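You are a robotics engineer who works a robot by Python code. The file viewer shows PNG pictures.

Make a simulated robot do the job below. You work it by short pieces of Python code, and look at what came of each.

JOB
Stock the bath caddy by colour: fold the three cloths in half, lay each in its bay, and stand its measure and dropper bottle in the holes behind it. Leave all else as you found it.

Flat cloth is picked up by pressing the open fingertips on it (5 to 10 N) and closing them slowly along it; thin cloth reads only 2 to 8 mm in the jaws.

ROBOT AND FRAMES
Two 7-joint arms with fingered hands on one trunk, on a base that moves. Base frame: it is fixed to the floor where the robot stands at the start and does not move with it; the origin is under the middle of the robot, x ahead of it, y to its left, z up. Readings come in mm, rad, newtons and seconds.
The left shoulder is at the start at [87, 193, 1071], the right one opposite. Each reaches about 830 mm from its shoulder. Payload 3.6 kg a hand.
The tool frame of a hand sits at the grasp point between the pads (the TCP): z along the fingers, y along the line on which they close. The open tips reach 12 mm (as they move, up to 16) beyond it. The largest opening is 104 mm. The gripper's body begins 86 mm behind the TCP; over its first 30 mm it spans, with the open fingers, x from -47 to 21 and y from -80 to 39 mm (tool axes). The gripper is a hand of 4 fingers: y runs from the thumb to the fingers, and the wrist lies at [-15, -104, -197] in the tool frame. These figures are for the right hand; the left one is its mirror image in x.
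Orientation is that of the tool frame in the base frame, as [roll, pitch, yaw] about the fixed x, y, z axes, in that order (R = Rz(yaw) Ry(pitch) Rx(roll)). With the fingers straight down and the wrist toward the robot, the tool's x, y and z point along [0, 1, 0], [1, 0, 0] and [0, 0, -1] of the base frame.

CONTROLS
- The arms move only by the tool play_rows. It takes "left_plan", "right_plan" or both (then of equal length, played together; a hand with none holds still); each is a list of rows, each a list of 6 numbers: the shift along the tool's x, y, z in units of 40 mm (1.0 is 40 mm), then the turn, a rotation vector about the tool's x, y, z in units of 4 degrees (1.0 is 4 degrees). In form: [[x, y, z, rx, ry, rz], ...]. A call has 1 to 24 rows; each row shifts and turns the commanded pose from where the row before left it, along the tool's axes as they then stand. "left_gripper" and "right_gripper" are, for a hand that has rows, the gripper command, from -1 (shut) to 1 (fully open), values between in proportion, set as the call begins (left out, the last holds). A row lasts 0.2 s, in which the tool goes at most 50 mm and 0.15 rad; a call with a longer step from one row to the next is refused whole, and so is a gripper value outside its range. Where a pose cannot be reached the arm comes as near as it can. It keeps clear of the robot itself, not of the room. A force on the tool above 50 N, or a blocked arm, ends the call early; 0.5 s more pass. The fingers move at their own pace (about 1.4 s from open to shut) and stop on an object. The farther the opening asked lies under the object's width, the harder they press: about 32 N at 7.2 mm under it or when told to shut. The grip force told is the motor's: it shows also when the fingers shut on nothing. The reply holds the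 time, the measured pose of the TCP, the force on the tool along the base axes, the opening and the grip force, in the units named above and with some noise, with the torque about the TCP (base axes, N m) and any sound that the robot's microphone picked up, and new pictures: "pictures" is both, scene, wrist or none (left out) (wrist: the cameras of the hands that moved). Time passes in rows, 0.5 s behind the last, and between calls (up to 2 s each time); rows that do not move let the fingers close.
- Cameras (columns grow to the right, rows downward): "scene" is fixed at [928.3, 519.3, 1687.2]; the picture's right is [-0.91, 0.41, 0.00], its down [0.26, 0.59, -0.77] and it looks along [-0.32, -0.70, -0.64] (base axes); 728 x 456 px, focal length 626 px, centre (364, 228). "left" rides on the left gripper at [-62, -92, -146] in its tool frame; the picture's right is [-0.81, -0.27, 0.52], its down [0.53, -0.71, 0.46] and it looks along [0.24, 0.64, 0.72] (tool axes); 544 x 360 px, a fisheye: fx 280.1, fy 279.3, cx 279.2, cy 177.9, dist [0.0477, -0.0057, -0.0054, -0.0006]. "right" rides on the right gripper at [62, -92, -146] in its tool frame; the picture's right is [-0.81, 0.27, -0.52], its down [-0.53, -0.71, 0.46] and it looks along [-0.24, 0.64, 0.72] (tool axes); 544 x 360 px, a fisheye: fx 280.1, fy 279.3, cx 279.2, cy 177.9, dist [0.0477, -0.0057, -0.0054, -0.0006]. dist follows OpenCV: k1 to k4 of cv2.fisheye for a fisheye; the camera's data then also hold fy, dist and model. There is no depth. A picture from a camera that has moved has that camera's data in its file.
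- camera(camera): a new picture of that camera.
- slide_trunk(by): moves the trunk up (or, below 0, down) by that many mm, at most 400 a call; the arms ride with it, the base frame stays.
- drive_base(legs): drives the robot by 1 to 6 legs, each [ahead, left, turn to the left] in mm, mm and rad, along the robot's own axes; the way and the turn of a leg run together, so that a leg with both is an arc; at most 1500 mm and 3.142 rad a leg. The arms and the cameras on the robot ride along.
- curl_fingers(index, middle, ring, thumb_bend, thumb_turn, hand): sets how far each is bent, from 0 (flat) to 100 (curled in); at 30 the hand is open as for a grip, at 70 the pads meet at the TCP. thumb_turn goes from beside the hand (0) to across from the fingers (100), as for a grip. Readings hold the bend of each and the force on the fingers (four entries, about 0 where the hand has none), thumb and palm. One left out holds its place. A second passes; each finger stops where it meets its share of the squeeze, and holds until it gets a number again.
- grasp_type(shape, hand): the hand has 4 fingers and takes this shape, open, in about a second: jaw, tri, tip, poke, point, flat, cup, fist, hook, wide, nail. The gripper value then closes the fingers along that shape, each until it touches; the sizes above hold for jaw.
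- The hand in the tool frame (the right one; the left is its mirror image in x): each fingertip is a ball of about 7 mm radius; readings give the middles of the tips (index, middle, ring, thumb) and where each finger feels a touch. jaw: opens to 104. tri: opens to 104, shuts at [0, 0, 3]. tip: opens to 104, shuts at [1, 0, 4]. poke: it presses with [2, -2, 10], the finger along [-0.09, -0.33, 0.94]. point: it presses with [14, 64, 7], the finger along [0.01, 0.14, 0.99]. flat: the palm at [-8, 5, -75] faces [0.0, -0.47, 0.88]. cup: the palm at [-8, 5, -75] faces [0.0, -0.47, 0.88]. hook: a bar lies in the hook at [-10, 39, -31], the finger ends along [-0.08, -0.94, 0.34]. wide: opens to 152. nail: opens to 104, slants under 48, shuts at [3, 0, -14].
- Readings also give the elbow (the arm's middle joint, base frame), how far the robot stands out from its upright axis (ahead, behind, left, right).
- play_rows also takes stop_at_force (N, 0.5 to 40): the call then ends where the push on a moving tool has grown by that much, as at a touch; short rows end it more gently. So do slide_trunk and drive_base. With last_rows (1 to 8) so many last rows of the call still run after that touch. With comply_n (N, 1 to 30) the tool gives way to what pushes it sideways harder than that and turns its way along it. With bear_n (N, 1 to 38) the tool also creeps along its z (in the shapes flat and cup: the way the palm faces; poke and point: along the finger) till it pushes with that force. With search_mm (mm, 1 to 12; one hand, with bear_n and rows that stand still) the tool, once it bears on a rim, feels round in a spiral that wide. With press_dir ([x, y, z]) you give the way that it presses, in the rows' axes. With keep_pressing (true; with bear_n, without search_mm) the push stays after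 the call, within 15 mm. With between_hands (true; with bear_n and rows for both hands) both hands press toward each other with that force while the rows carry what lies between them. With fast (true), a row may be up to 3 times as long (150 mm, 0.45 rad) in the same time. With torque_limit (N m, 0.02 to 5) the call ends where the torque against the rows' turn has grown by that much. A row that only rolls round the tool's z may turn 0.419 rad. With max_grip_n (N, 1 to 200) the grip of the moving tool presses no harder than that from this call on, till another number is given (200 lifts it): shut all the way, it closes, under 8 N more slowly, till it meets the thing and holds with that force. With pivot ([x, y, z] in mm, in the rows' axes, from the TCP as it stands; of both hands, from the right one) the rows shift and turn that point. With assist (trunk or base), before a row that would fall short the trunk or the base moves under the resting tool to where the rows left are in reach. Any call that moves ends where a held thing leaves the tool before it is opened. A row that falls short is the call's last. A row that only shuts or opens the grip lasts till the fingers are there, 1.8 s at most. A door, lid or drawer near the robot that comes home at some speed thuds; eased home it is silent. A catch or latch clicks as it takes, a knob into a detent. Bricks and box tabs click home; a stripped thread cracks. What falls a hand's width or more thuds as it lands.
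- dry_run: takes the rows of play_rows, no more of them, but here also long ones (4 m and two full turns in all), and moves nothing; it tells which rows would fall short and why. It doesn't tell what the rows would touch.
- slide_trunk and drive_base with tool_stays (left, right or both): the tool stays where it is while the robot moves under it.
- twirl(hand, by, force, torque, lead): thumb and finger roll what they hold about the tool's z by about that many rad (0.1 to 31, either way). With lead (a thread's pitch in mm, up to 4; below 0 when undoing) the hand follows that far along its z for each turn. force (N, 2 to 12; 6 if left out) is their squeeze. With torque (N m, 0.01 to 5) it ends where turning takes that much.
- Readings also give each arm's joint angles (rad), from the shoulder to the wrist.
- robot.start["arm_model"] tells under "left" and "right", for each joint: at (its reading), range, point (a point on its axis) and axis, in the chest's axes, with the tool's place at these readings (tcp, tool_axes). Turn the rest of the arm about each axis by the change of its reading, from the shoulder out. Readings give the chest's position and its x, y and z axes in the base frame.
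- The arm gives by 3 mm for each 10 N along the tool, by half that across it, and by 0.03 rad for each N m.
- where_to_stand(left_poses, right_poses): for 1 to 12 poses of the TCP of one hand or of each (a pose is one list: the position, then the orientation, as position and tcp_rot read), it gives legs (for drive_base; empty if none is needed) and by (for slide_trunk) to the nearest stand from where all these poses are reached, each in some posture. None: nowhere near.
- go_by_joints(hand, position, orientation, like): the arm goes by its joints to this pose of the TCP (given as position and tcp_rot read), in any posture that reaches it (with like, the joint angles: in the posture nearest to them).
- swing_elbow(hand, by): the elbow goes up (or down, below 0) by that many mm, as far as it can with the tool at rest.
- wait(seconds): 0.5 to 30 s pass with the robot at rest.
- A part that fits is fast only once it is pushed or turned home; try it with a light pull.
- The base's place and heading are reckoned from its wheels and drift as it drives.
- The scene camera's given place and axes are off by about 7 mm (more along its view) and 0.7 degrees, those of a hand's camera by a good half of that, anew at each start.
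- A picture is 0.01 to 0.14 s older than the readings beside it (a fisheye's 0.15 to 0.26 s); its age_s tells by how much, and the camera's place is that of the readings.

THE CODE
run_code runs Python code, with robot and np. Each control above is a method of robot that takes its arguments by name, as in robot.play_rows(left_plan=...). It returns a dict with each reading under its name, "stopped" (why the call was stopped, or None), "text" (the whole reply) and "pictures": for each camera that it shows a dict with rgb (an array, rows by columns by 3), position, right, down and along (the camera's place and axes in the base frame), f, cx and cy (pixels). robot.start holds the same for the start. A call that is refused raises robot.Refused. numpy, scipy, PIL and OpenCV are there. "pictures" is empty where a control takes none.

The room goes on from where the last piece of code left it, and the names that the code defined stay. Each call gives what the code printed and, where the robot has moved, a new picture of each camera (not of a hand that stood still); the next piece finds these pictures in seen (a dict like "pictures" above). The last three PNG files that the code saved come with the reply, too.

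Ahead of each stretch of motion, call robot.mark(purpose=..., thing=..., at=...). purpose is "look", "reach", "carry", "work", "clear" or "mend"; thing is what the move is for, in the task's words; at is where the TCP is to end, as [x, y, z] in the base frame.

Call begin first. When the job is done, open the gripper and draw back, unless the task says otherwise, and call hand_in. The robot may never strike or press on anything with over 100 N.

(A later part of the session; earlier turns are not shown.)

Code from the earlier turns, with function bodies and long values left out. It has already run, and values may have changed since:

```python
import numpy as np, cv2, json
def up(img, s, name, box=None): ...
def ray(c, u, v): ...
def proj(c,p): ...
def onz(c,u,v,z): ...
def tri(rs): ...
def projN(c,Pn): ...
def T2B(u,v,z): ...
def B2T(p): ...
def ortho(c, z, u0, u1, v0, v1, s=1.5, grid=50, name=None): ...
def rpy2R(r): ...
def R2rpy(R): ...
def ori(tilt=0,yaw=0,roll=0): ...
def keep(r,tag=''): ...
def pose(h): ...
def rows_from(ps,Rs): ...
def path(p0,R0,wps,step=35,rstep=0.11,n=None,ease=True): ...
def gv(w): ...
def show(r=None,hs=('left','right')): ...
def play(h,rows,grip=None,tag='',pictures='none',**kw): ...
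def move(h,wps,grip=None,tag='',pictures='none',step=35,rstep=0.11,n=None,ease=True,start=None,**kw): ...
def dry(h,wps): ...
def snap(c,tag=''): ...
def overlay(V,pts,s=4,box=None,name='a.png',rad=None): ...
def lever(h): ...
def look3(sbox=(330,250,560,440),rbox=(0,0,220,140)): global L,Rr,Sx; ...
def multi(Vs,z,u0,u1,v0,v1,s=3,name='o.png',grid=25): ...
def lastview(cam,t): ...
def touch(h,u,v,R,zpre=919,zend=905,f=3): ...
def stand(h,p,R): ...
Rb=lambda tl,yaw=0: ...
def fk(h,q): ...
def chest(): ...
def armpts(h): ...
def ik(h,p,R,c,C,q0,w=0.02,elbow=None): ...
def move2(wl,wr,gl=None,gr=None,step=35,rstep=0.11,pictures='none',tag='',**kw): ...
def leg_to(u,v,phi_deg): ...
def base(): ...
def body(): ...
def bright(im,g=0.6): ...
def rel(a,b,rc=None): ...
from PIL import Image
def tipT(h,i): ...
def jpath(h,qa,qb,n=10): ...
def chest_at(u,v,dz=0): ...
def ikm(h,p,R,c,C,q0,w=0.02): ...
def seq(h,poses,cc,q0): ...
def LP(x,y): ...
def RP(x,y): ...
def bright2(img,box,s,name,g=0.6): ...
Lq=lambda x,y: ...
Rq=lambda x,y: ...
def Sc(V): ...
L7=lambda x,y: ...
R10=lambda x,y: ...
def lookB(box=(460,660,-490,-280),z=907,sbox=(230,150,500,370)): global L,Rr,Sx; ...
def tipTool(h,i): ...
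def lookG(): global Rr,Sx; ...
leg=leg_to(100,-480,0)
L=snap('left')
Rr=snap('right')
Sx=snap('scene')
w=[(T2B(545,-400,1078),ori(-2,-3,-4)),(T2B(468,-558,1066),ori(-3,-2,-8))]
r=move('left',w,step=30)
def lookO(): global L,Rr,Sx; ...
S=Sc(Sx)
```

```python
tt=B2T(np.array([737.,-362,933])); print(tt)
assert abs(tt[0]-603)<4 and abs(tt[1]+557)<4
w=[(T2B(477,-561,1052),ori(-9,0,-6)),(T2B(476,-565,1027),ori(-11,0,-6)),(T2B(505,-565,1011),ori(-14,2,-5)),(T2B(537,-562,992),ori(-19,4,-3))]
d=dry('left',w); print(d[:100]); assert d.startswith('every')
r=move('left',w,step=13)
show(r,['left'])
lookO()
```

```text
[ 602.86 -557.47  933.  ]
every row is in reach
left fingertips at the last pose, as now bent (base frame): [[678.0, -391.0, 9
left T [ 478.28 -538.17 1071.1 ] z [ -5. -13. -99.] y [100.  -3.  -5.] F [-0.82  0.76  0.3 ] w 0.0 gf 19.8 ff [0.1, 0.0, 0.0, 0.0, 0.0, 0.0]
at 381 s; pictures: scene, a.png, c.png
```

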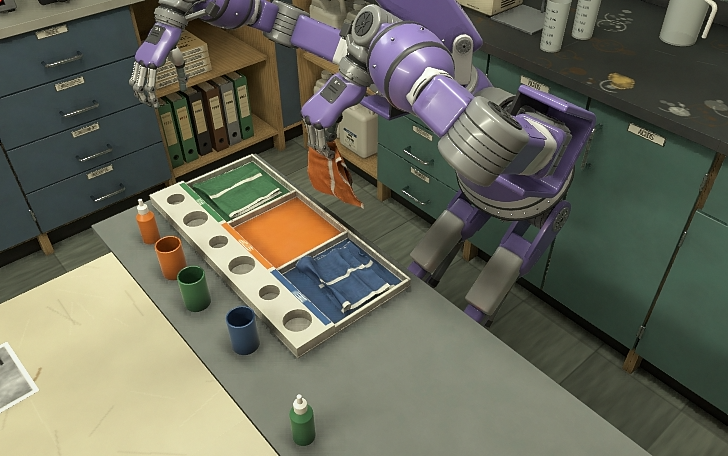

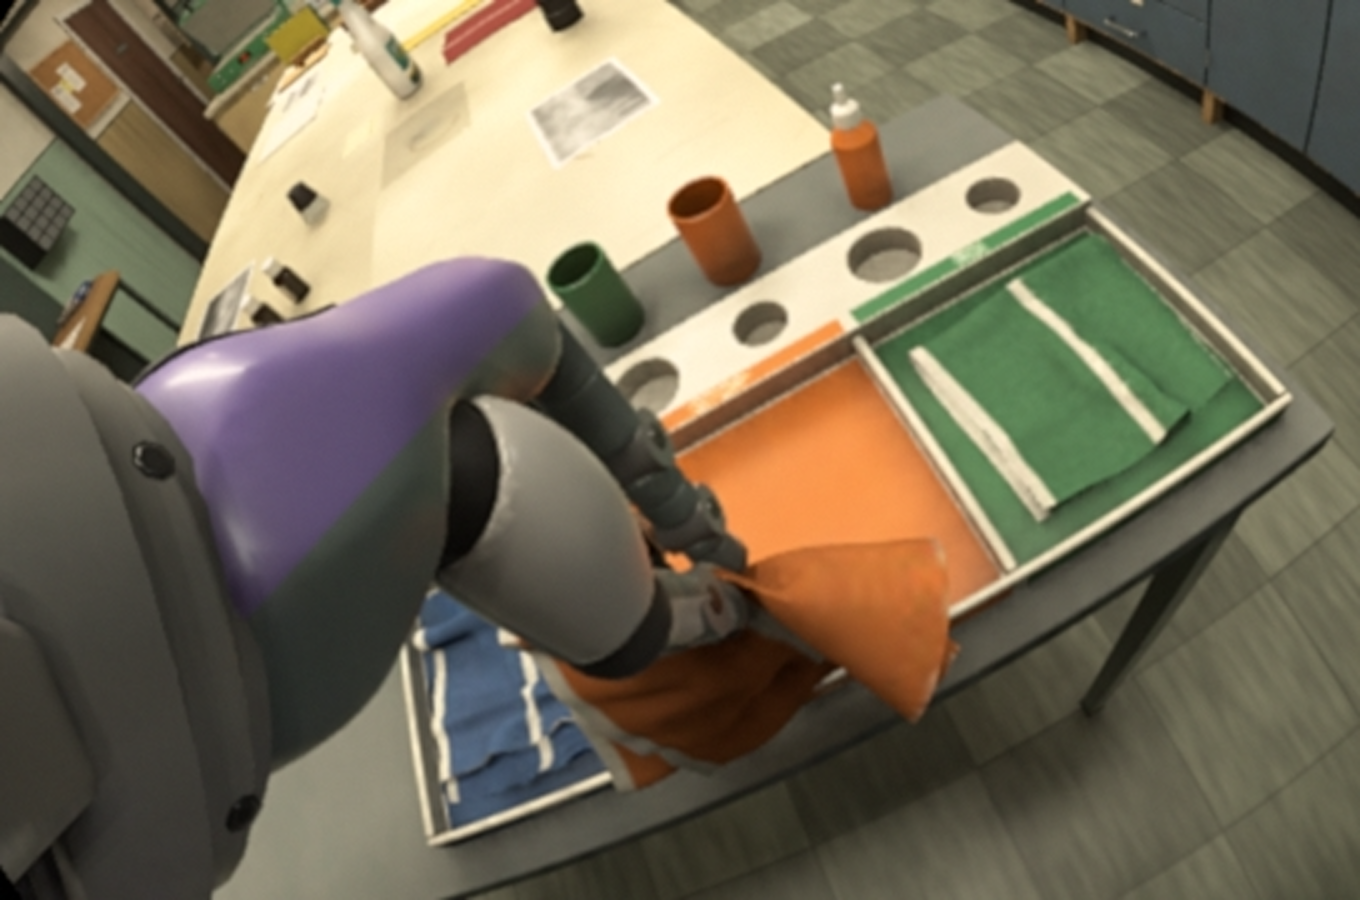

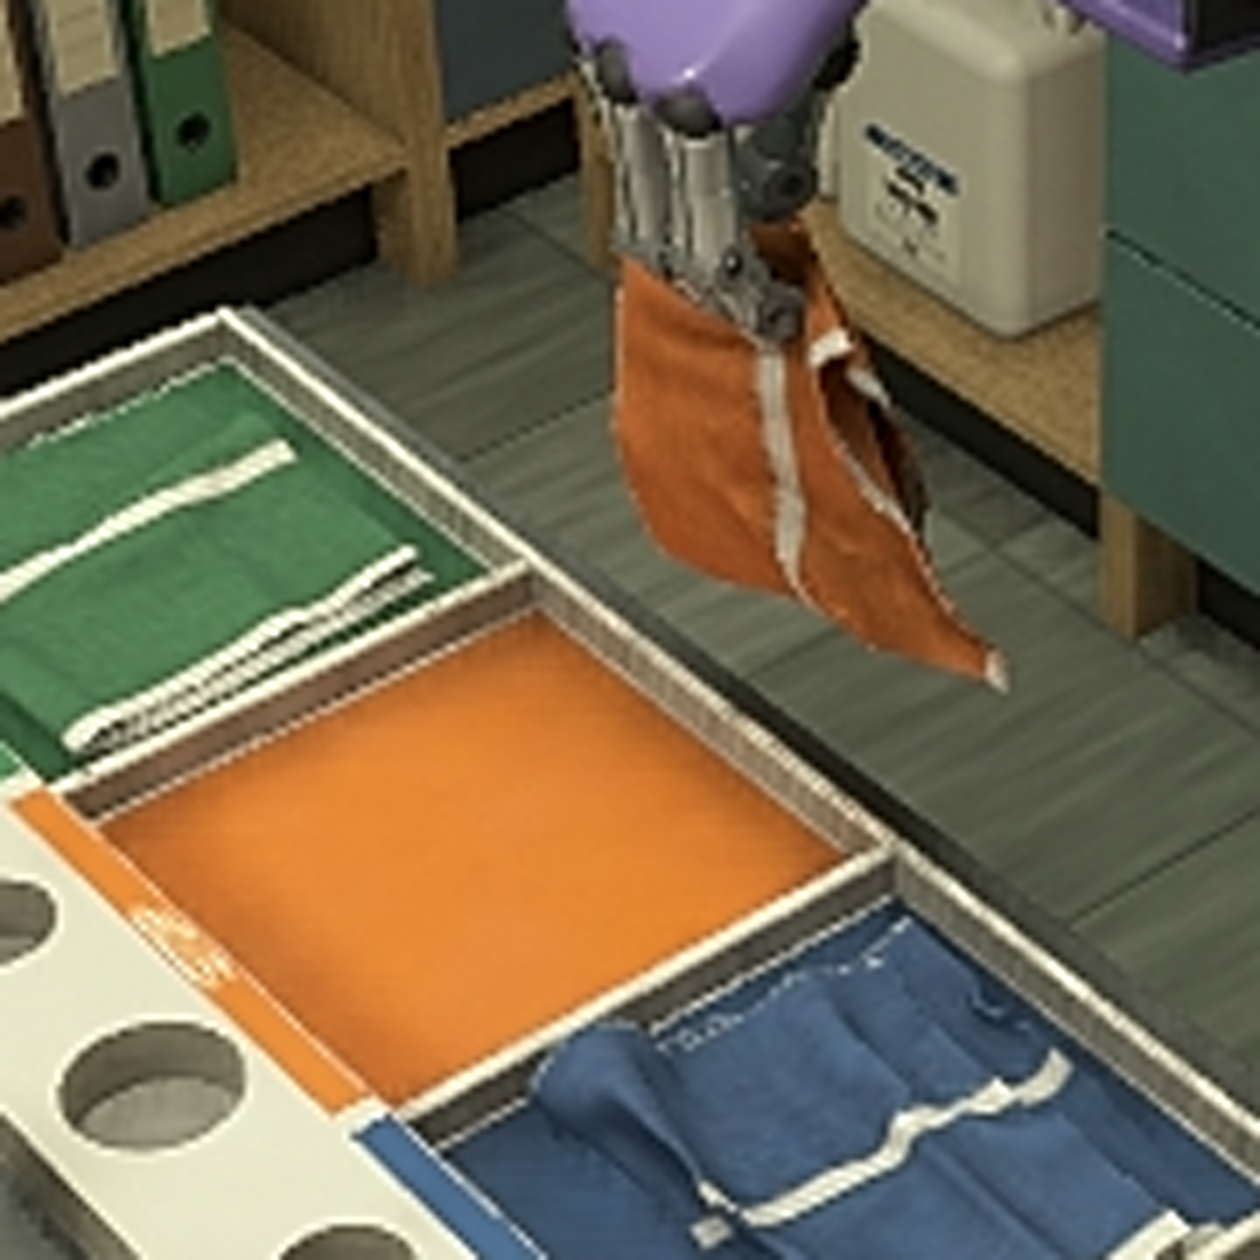

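```python
print(r['text'])
```

```text
clock: 380.4
left_position: [612.1, -379.1, 1071.1]
left_tcp_rot: [-3.093, 0.128, 1.834]
left_force: [-1.0, 0.5, 0.3]
left_torque: [0.01, -0.03, 0.0]
left_grip_width: 0.0
left_grip_force: 19.8
left_shape: jaw
left_bend: [70.0, 72.0, 72.0, 68.0, 100.0]
left_finger forces: [0.1, 0.0, 0.0, 0.0, 0.0, 0.0]
left_fingertips: [[-5.8, 2.6, 3.4], [11.7, -2.0, 3.0], [28.0, -0.5, 0.2], [-0.4, -10.6, 3.2]]
left_joint angles: [2.679, 0.344, -1.3, 2.11, 1.597, -1.7, 1.806]
left_elbow: [491.3, -78.4, 1221.6]
left hand out of reach, approached as far as the arm can: row 1 (row 1: the arm would meet the robot's body; short by 5.0 mm and 0.017 rad)
right_position: [824.0, -733.6, 1045.5]
right_tcp_rot: [3.14, -0.008, 2.139]
right_force: [0.6, -0.3, 0.4]
right_torque: [0.02, 0.02, -0.02]
right_grip_width: 65.8
right_grip_force: 0.0
right_shape: jaw
right_bend: [45.0, 44.0, 44.0, 45.0, 99.0]
right_finger forces: [0.0, 0.0, 0.0, 0.0, 0.0, 0.0]
right_fingertips: [[6.3, 40.2, 4.3], [-11.6, 40.0, 4.4], [-27.8, 40.7, 0.3], [0.3, -42.3, 2.7]]
right_joint angles: [2.283, 1.47, -1.117, 1.599, 1.689, -1.494, -0.11]
right_elbow: [514.8, -876.5, 1083.9]
left joints allow a turn about the tool's z of: [4.189, 0.0]
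trunk travel left (down, up): [-297.0, 239.0]
robot x, y, heading: [230.3, -439.0, 0.293]
stands out: [556.0, 285.0, 335.0, 584.0]
chest position: [299.7, -419.3, 1079.3]
chest axes: [[0.7905, 0.2361, -0.5651], [-0.2862, 0.9582, 0.0], [0.5415, 0.1617, 0.825]]
at 381 s; pictures: none, as the robot has not moved
```

```python
def dryrows(h,rows): return robot.dry_run(**{h+'_plan':rows[:24]})['text']
w=[(T2B(480,-541,1062),ori(-10,-1,-7)),(T2B(479,-560,1046),ori(-12,0,-6)),(T2B(478,-565,1027),ori(-13,0,-6)),(T2B(505,-565,1011),ori(-15,2,-5)),(T2B(537,-562,992),ori(-19,4,-3))]
rows=path(*pose('left'),w,13,0.11)
d=dryrows('left',rows); print(len(rows),d[:300])
if d.startswith('every'):
    r=play('left',rows)
    show(r,['left']); print([l for l in r['text'].split('\n') if 'reach' in l])
    lookO()
```

```text
12 every row is in reach
left fingertips at the last pose, as now bent (base frame): [[678.0, -391.0, 985.0], [668.0, -376.0, 986.0], [665.0, -360.0, 988.0], [665.0, -389.0, 990.0]]
left T [ 536.78 -562.81  989.6 ] z [-32.  -8. -94.] y [ 94.   6. -32.] F [-0.85 -0.06  0.1 ] w 0.0 gf 20.3 ff [0.1, 0.0, 0.0, 0.0, 0.1, 0.0]
[]
at 383 s; pictures: scene, left, a.png, c.png
```

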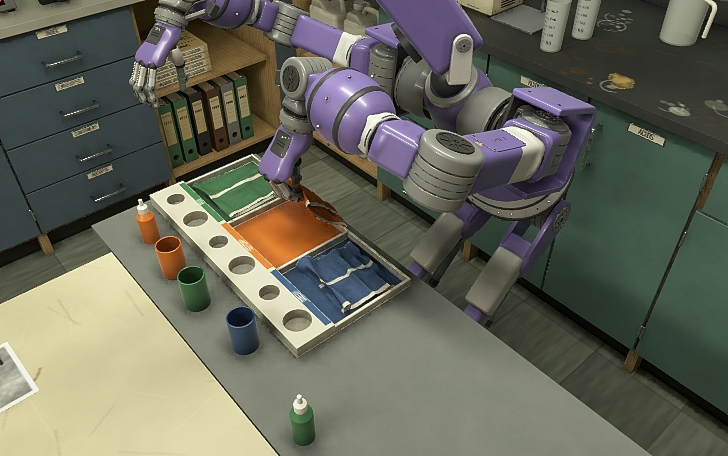

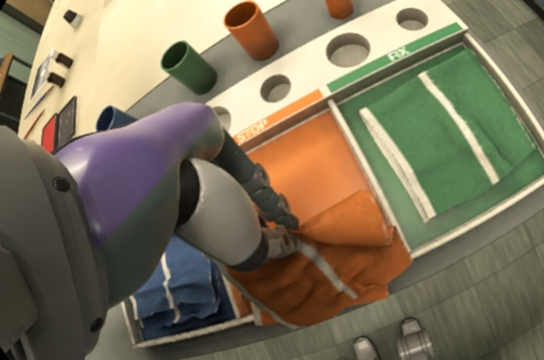

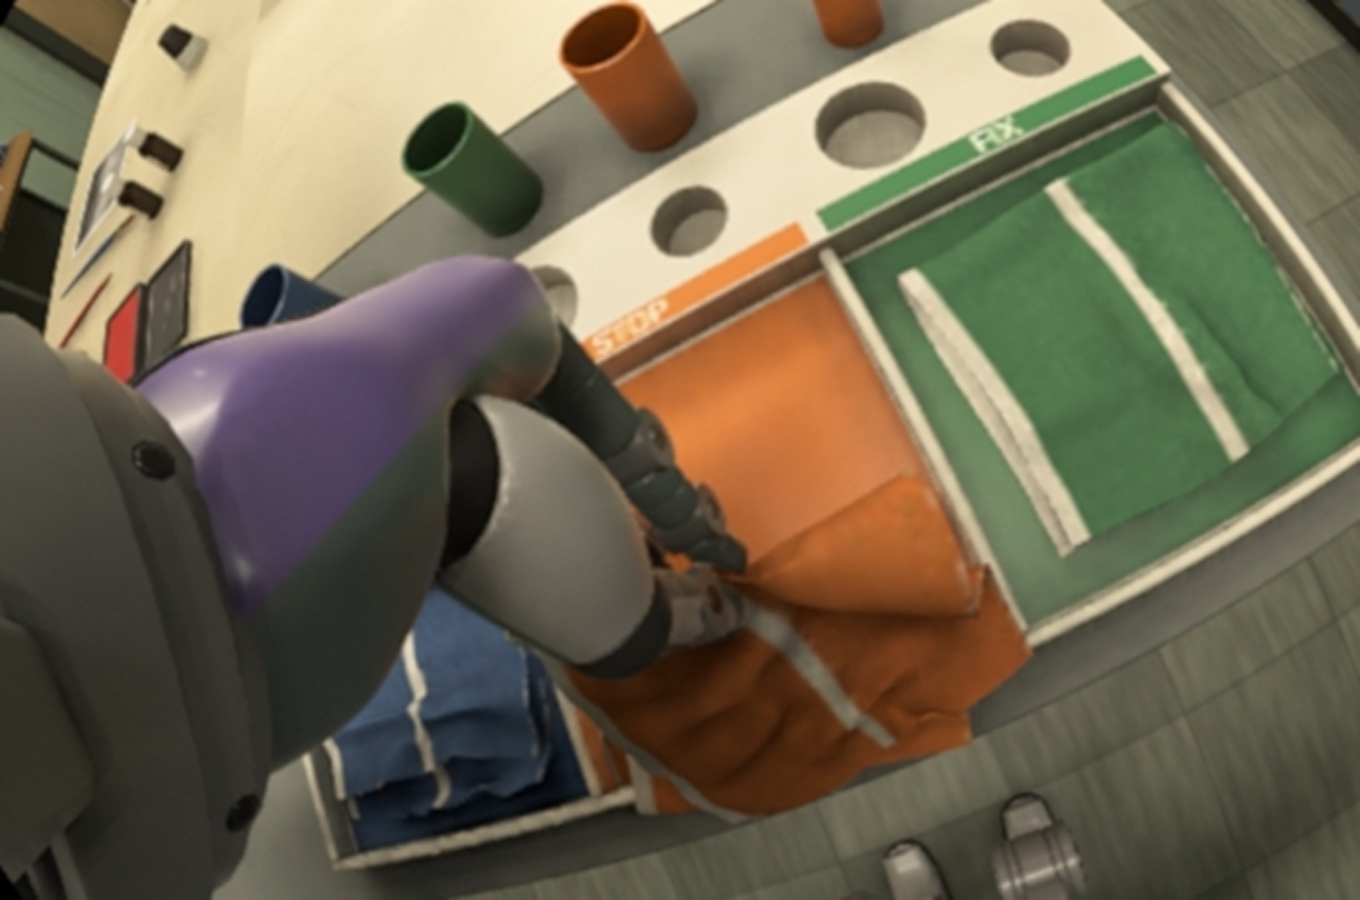

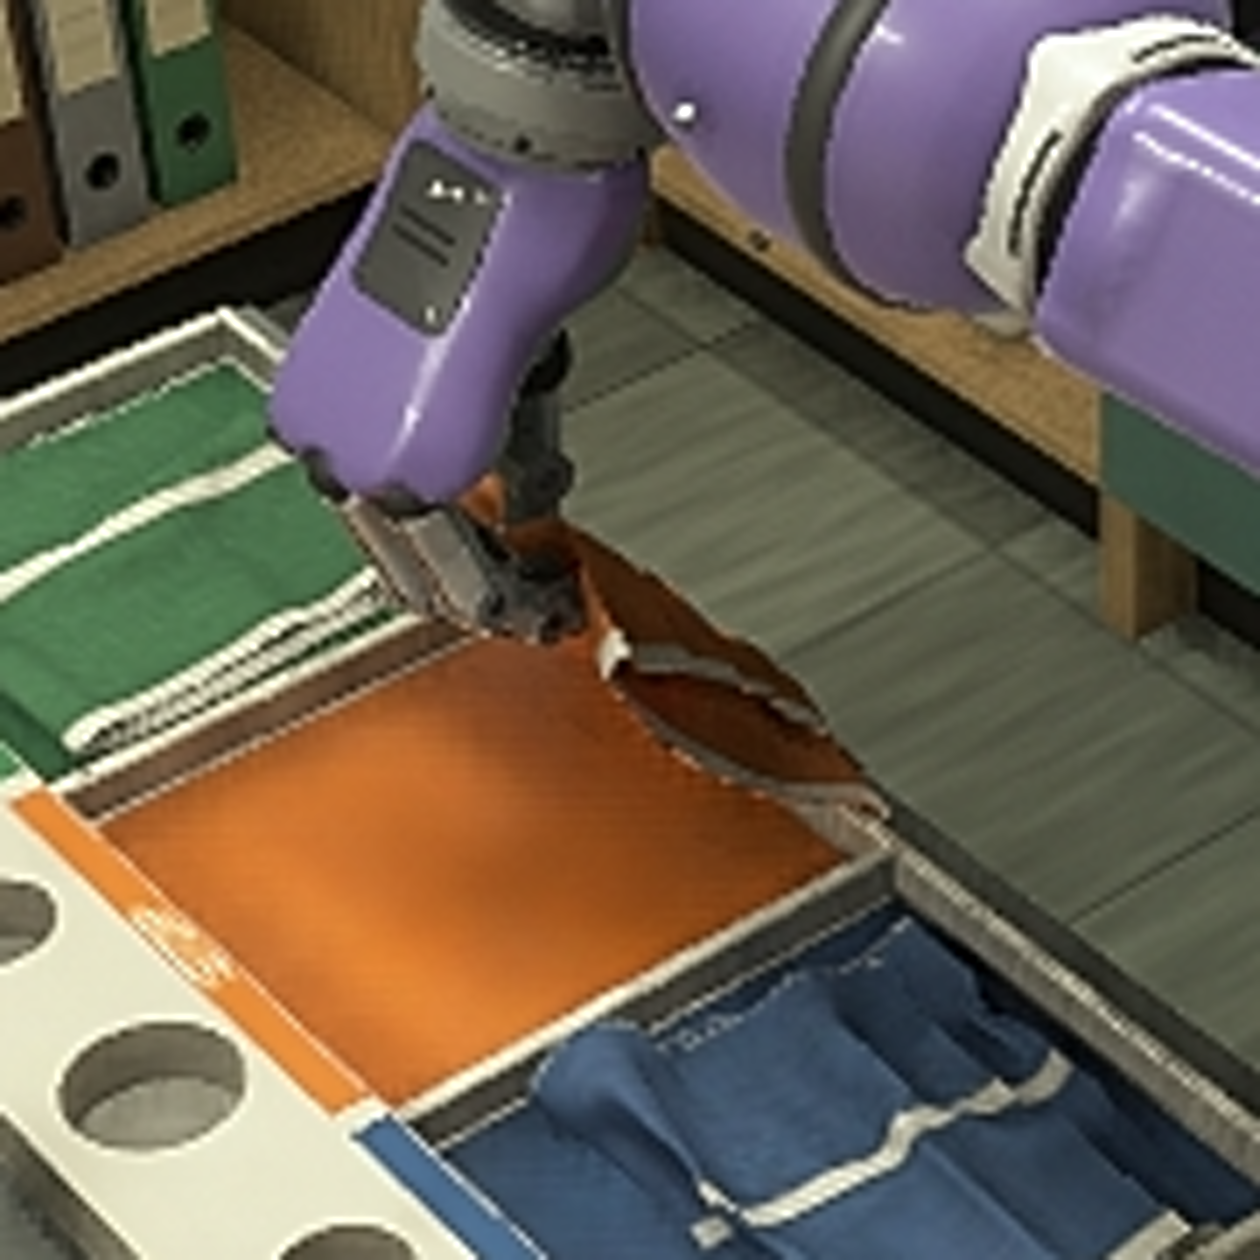

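```python
w=[(T2B(570,-558,964),ori(-22,4,-1)),(T2B(596,-555,944),ori(-22,4,0)),(T2B(617,-554,935),ori(-18,4,0))]
rows=path(*pose('left'),w,13,0.11)
d=dryrows('left',rows); print(len(rows),d[:100]); assert d.startswith('every')
r=play('left',rows)
show(r,['left'])
for i in range(4): print(i, tipT('left',i))
lookO(); multi([L,Sc(Sx)],907,455,675,-660,-450,s=3.5)
```

```text
10 every row is in reach
left fingertips at the last pose, as now bent (base frame): [[752.0, -359.0, 9
left T [ 615.97 -554.8   934.5 ] z [-31.  -2. -95.] y [ 95.   7. -31.] F [-0.32 -0.01 -0.5 ] w 0.0 gf 20.0 ff [0.0, 0.0, 0.1, 0.1, 0.0, 0.0]
0 [ 617.79 -560.47  930.43]
1 [ 612.31 -543.32  932.32]
2 [ 613.44 -526.91  934.58]
3 [ 604.96 -555.99  934.77]
at 386 s; pictures: scene, left, a.png, c.png, o.png
```

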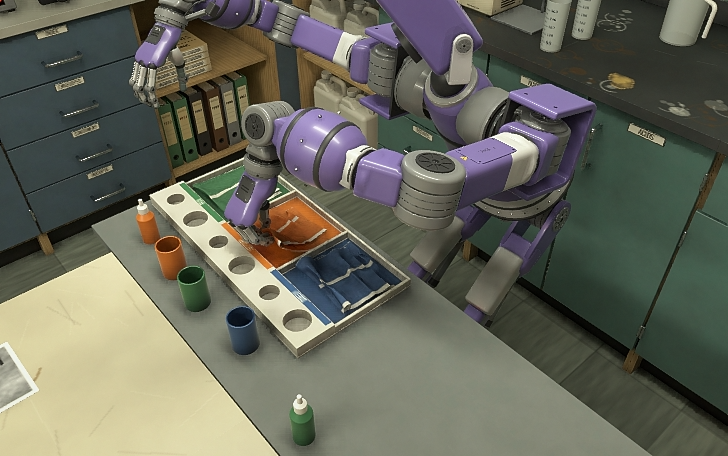

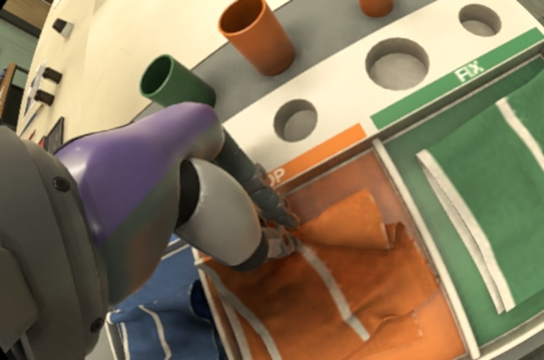

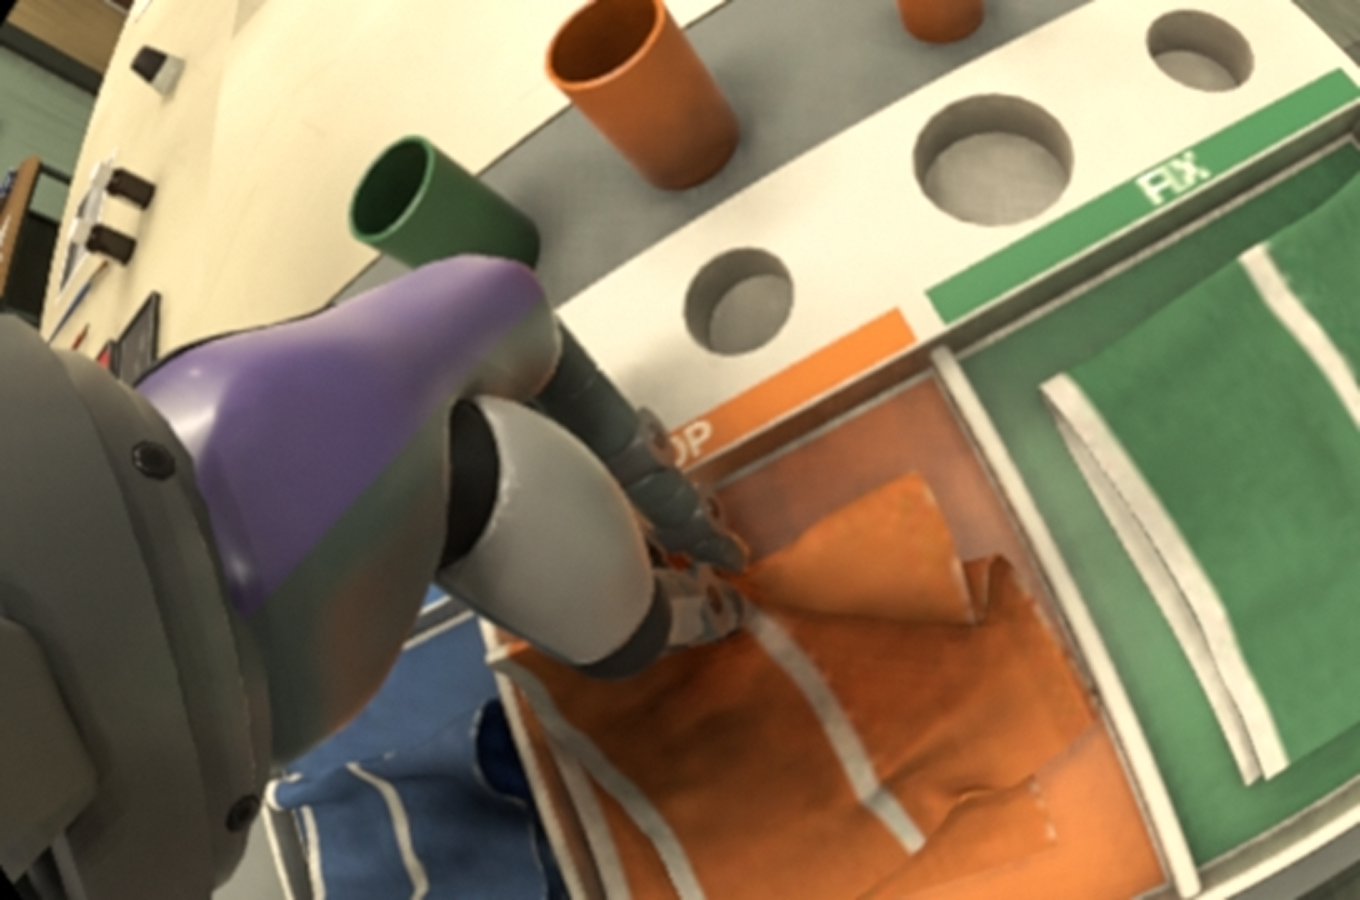

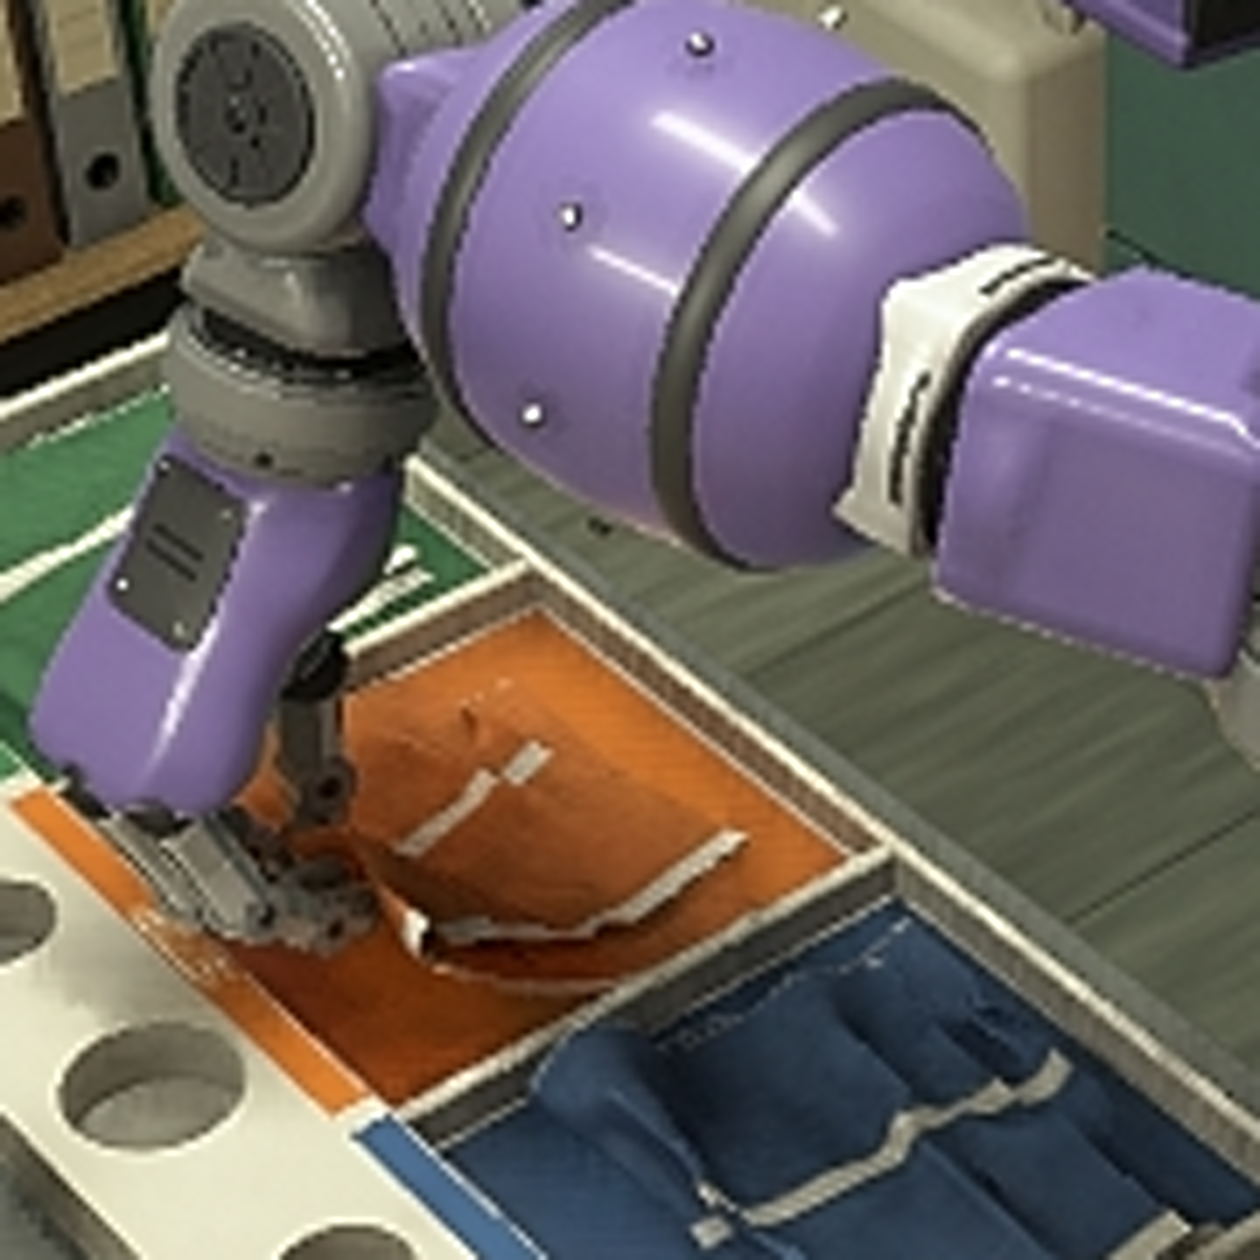

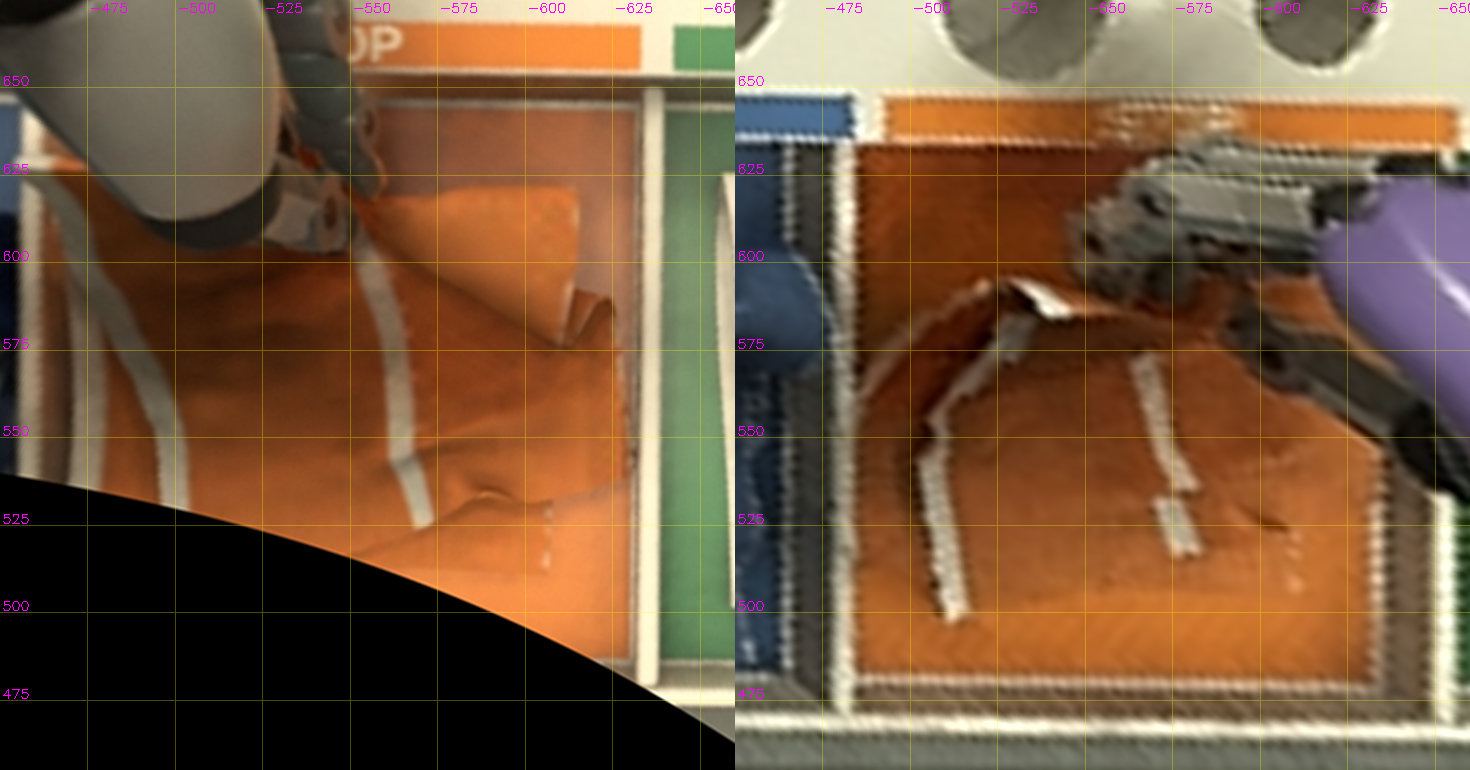

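```python
robot.mark(purpose='clear',thing='orange cloth',at=list(T2B(575,-535,985)))
w=[(T2B(613,-554,941),ori(-15,4)),(T2B(608,-552,962),ori(-13,3)),(T2B(570,-525,985),ori(-10,0))]
rows=path(*pose('left'),w,12,0.11)
d=dryrows('left',rows); assert d.startswith('every'),d
r=play('left',rows,grip=gv(20),max_grip_n=200)
show(r,['left'])
lookO(); multi([L,Sc(Sx)],907,455,675,-660,-450,s=3.5)
```

```text
left T [ 570.24 -523.74  982.9 ] z [-17.  -0. -98.] y [ 98.  -0. -17.] F [-0.2  -0.67 -0.1 ] w 20.9 gf 0.0 ff [0.0, 0.0, 0.0, 0.1, 0.1, 0.0]
at 388 s; pictures: scene, left, a.png, c.png, o.png
```

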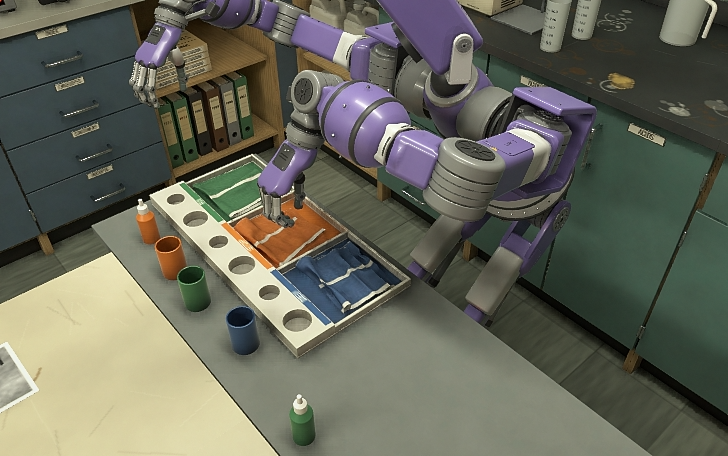

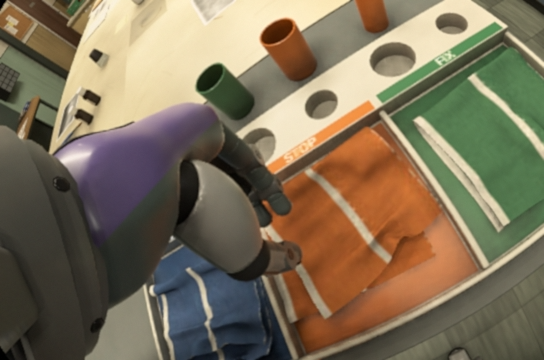

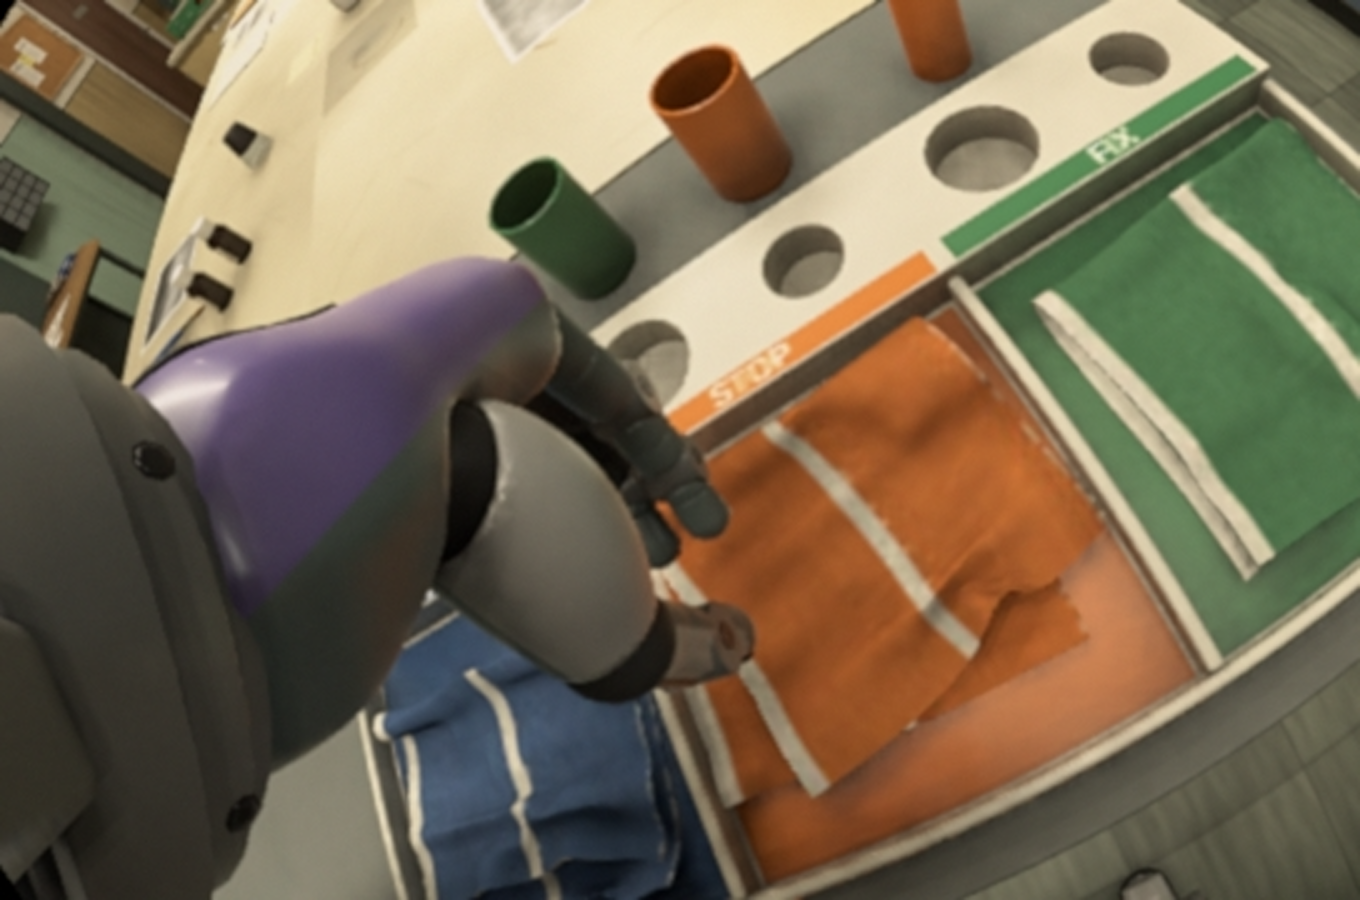

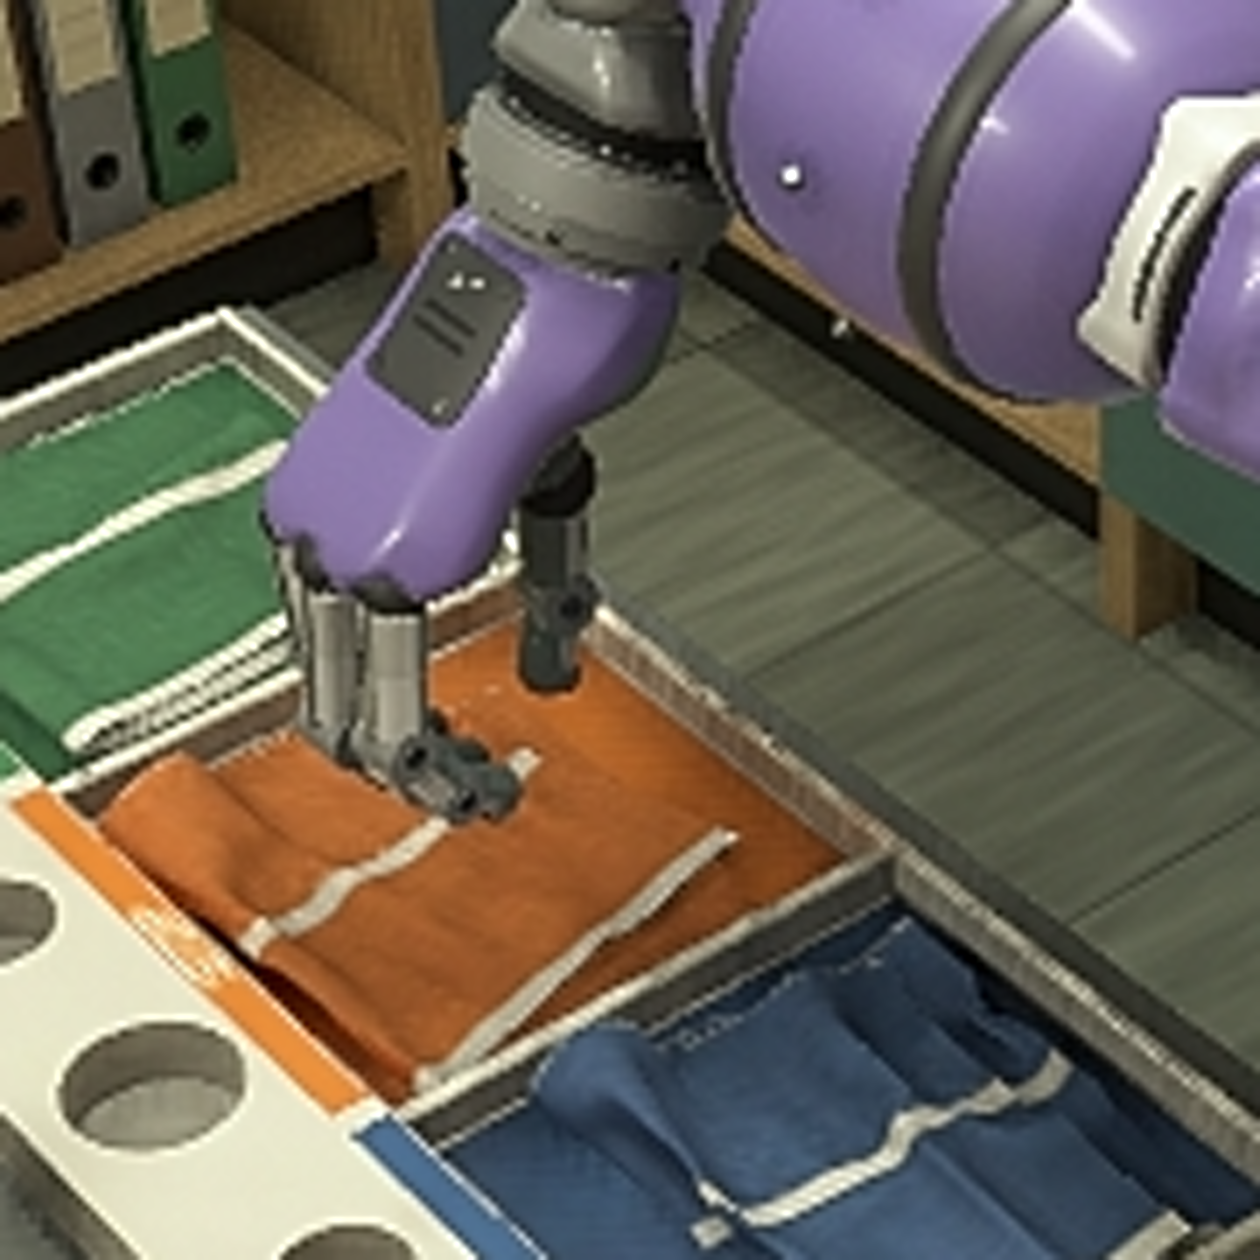

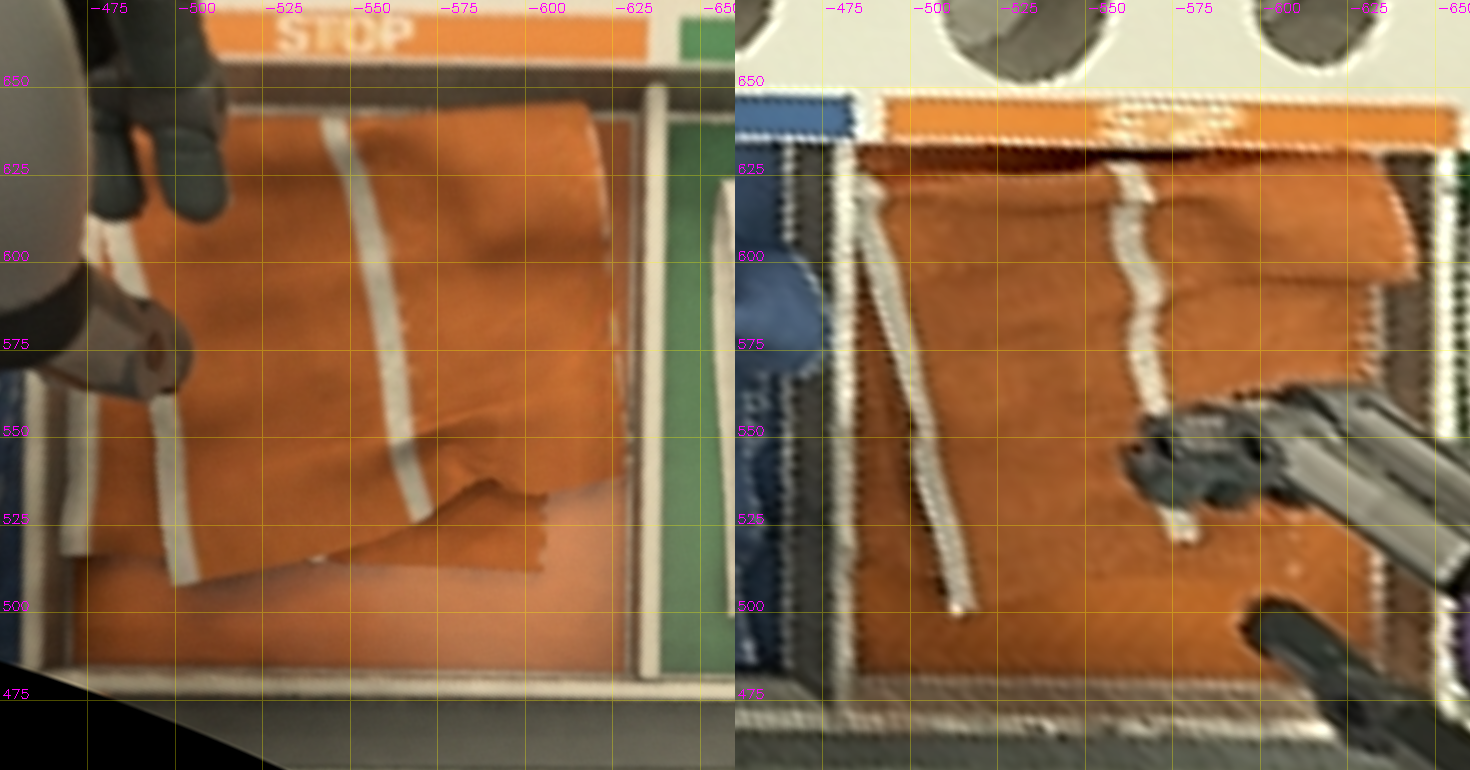

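```python
Lo2=L
La=lastview('left',375); Lb=lastview('left',381); Lc=lastview('left',386); Ra=lastview('right',375)
for V in (La,Lb,Lc,Lo2): print(B2T(np.array(V['position'])))
Image.fromarray(np.vstack([ortho(V,968,725,815,-760,-330,s=4,grid=25) for V in (La,Lb,Lo2,Sc(Sx))])).save('o.png')
```

```text
[ 518.53 -299.21 1219.7 ]
[ 392.58 -577.84 1226.8 ]
[ 579.8  -618.73 1102.5 ]
[ 504.45 -584.47 1144.9 ]
at 388 s; pictures: o.png
```

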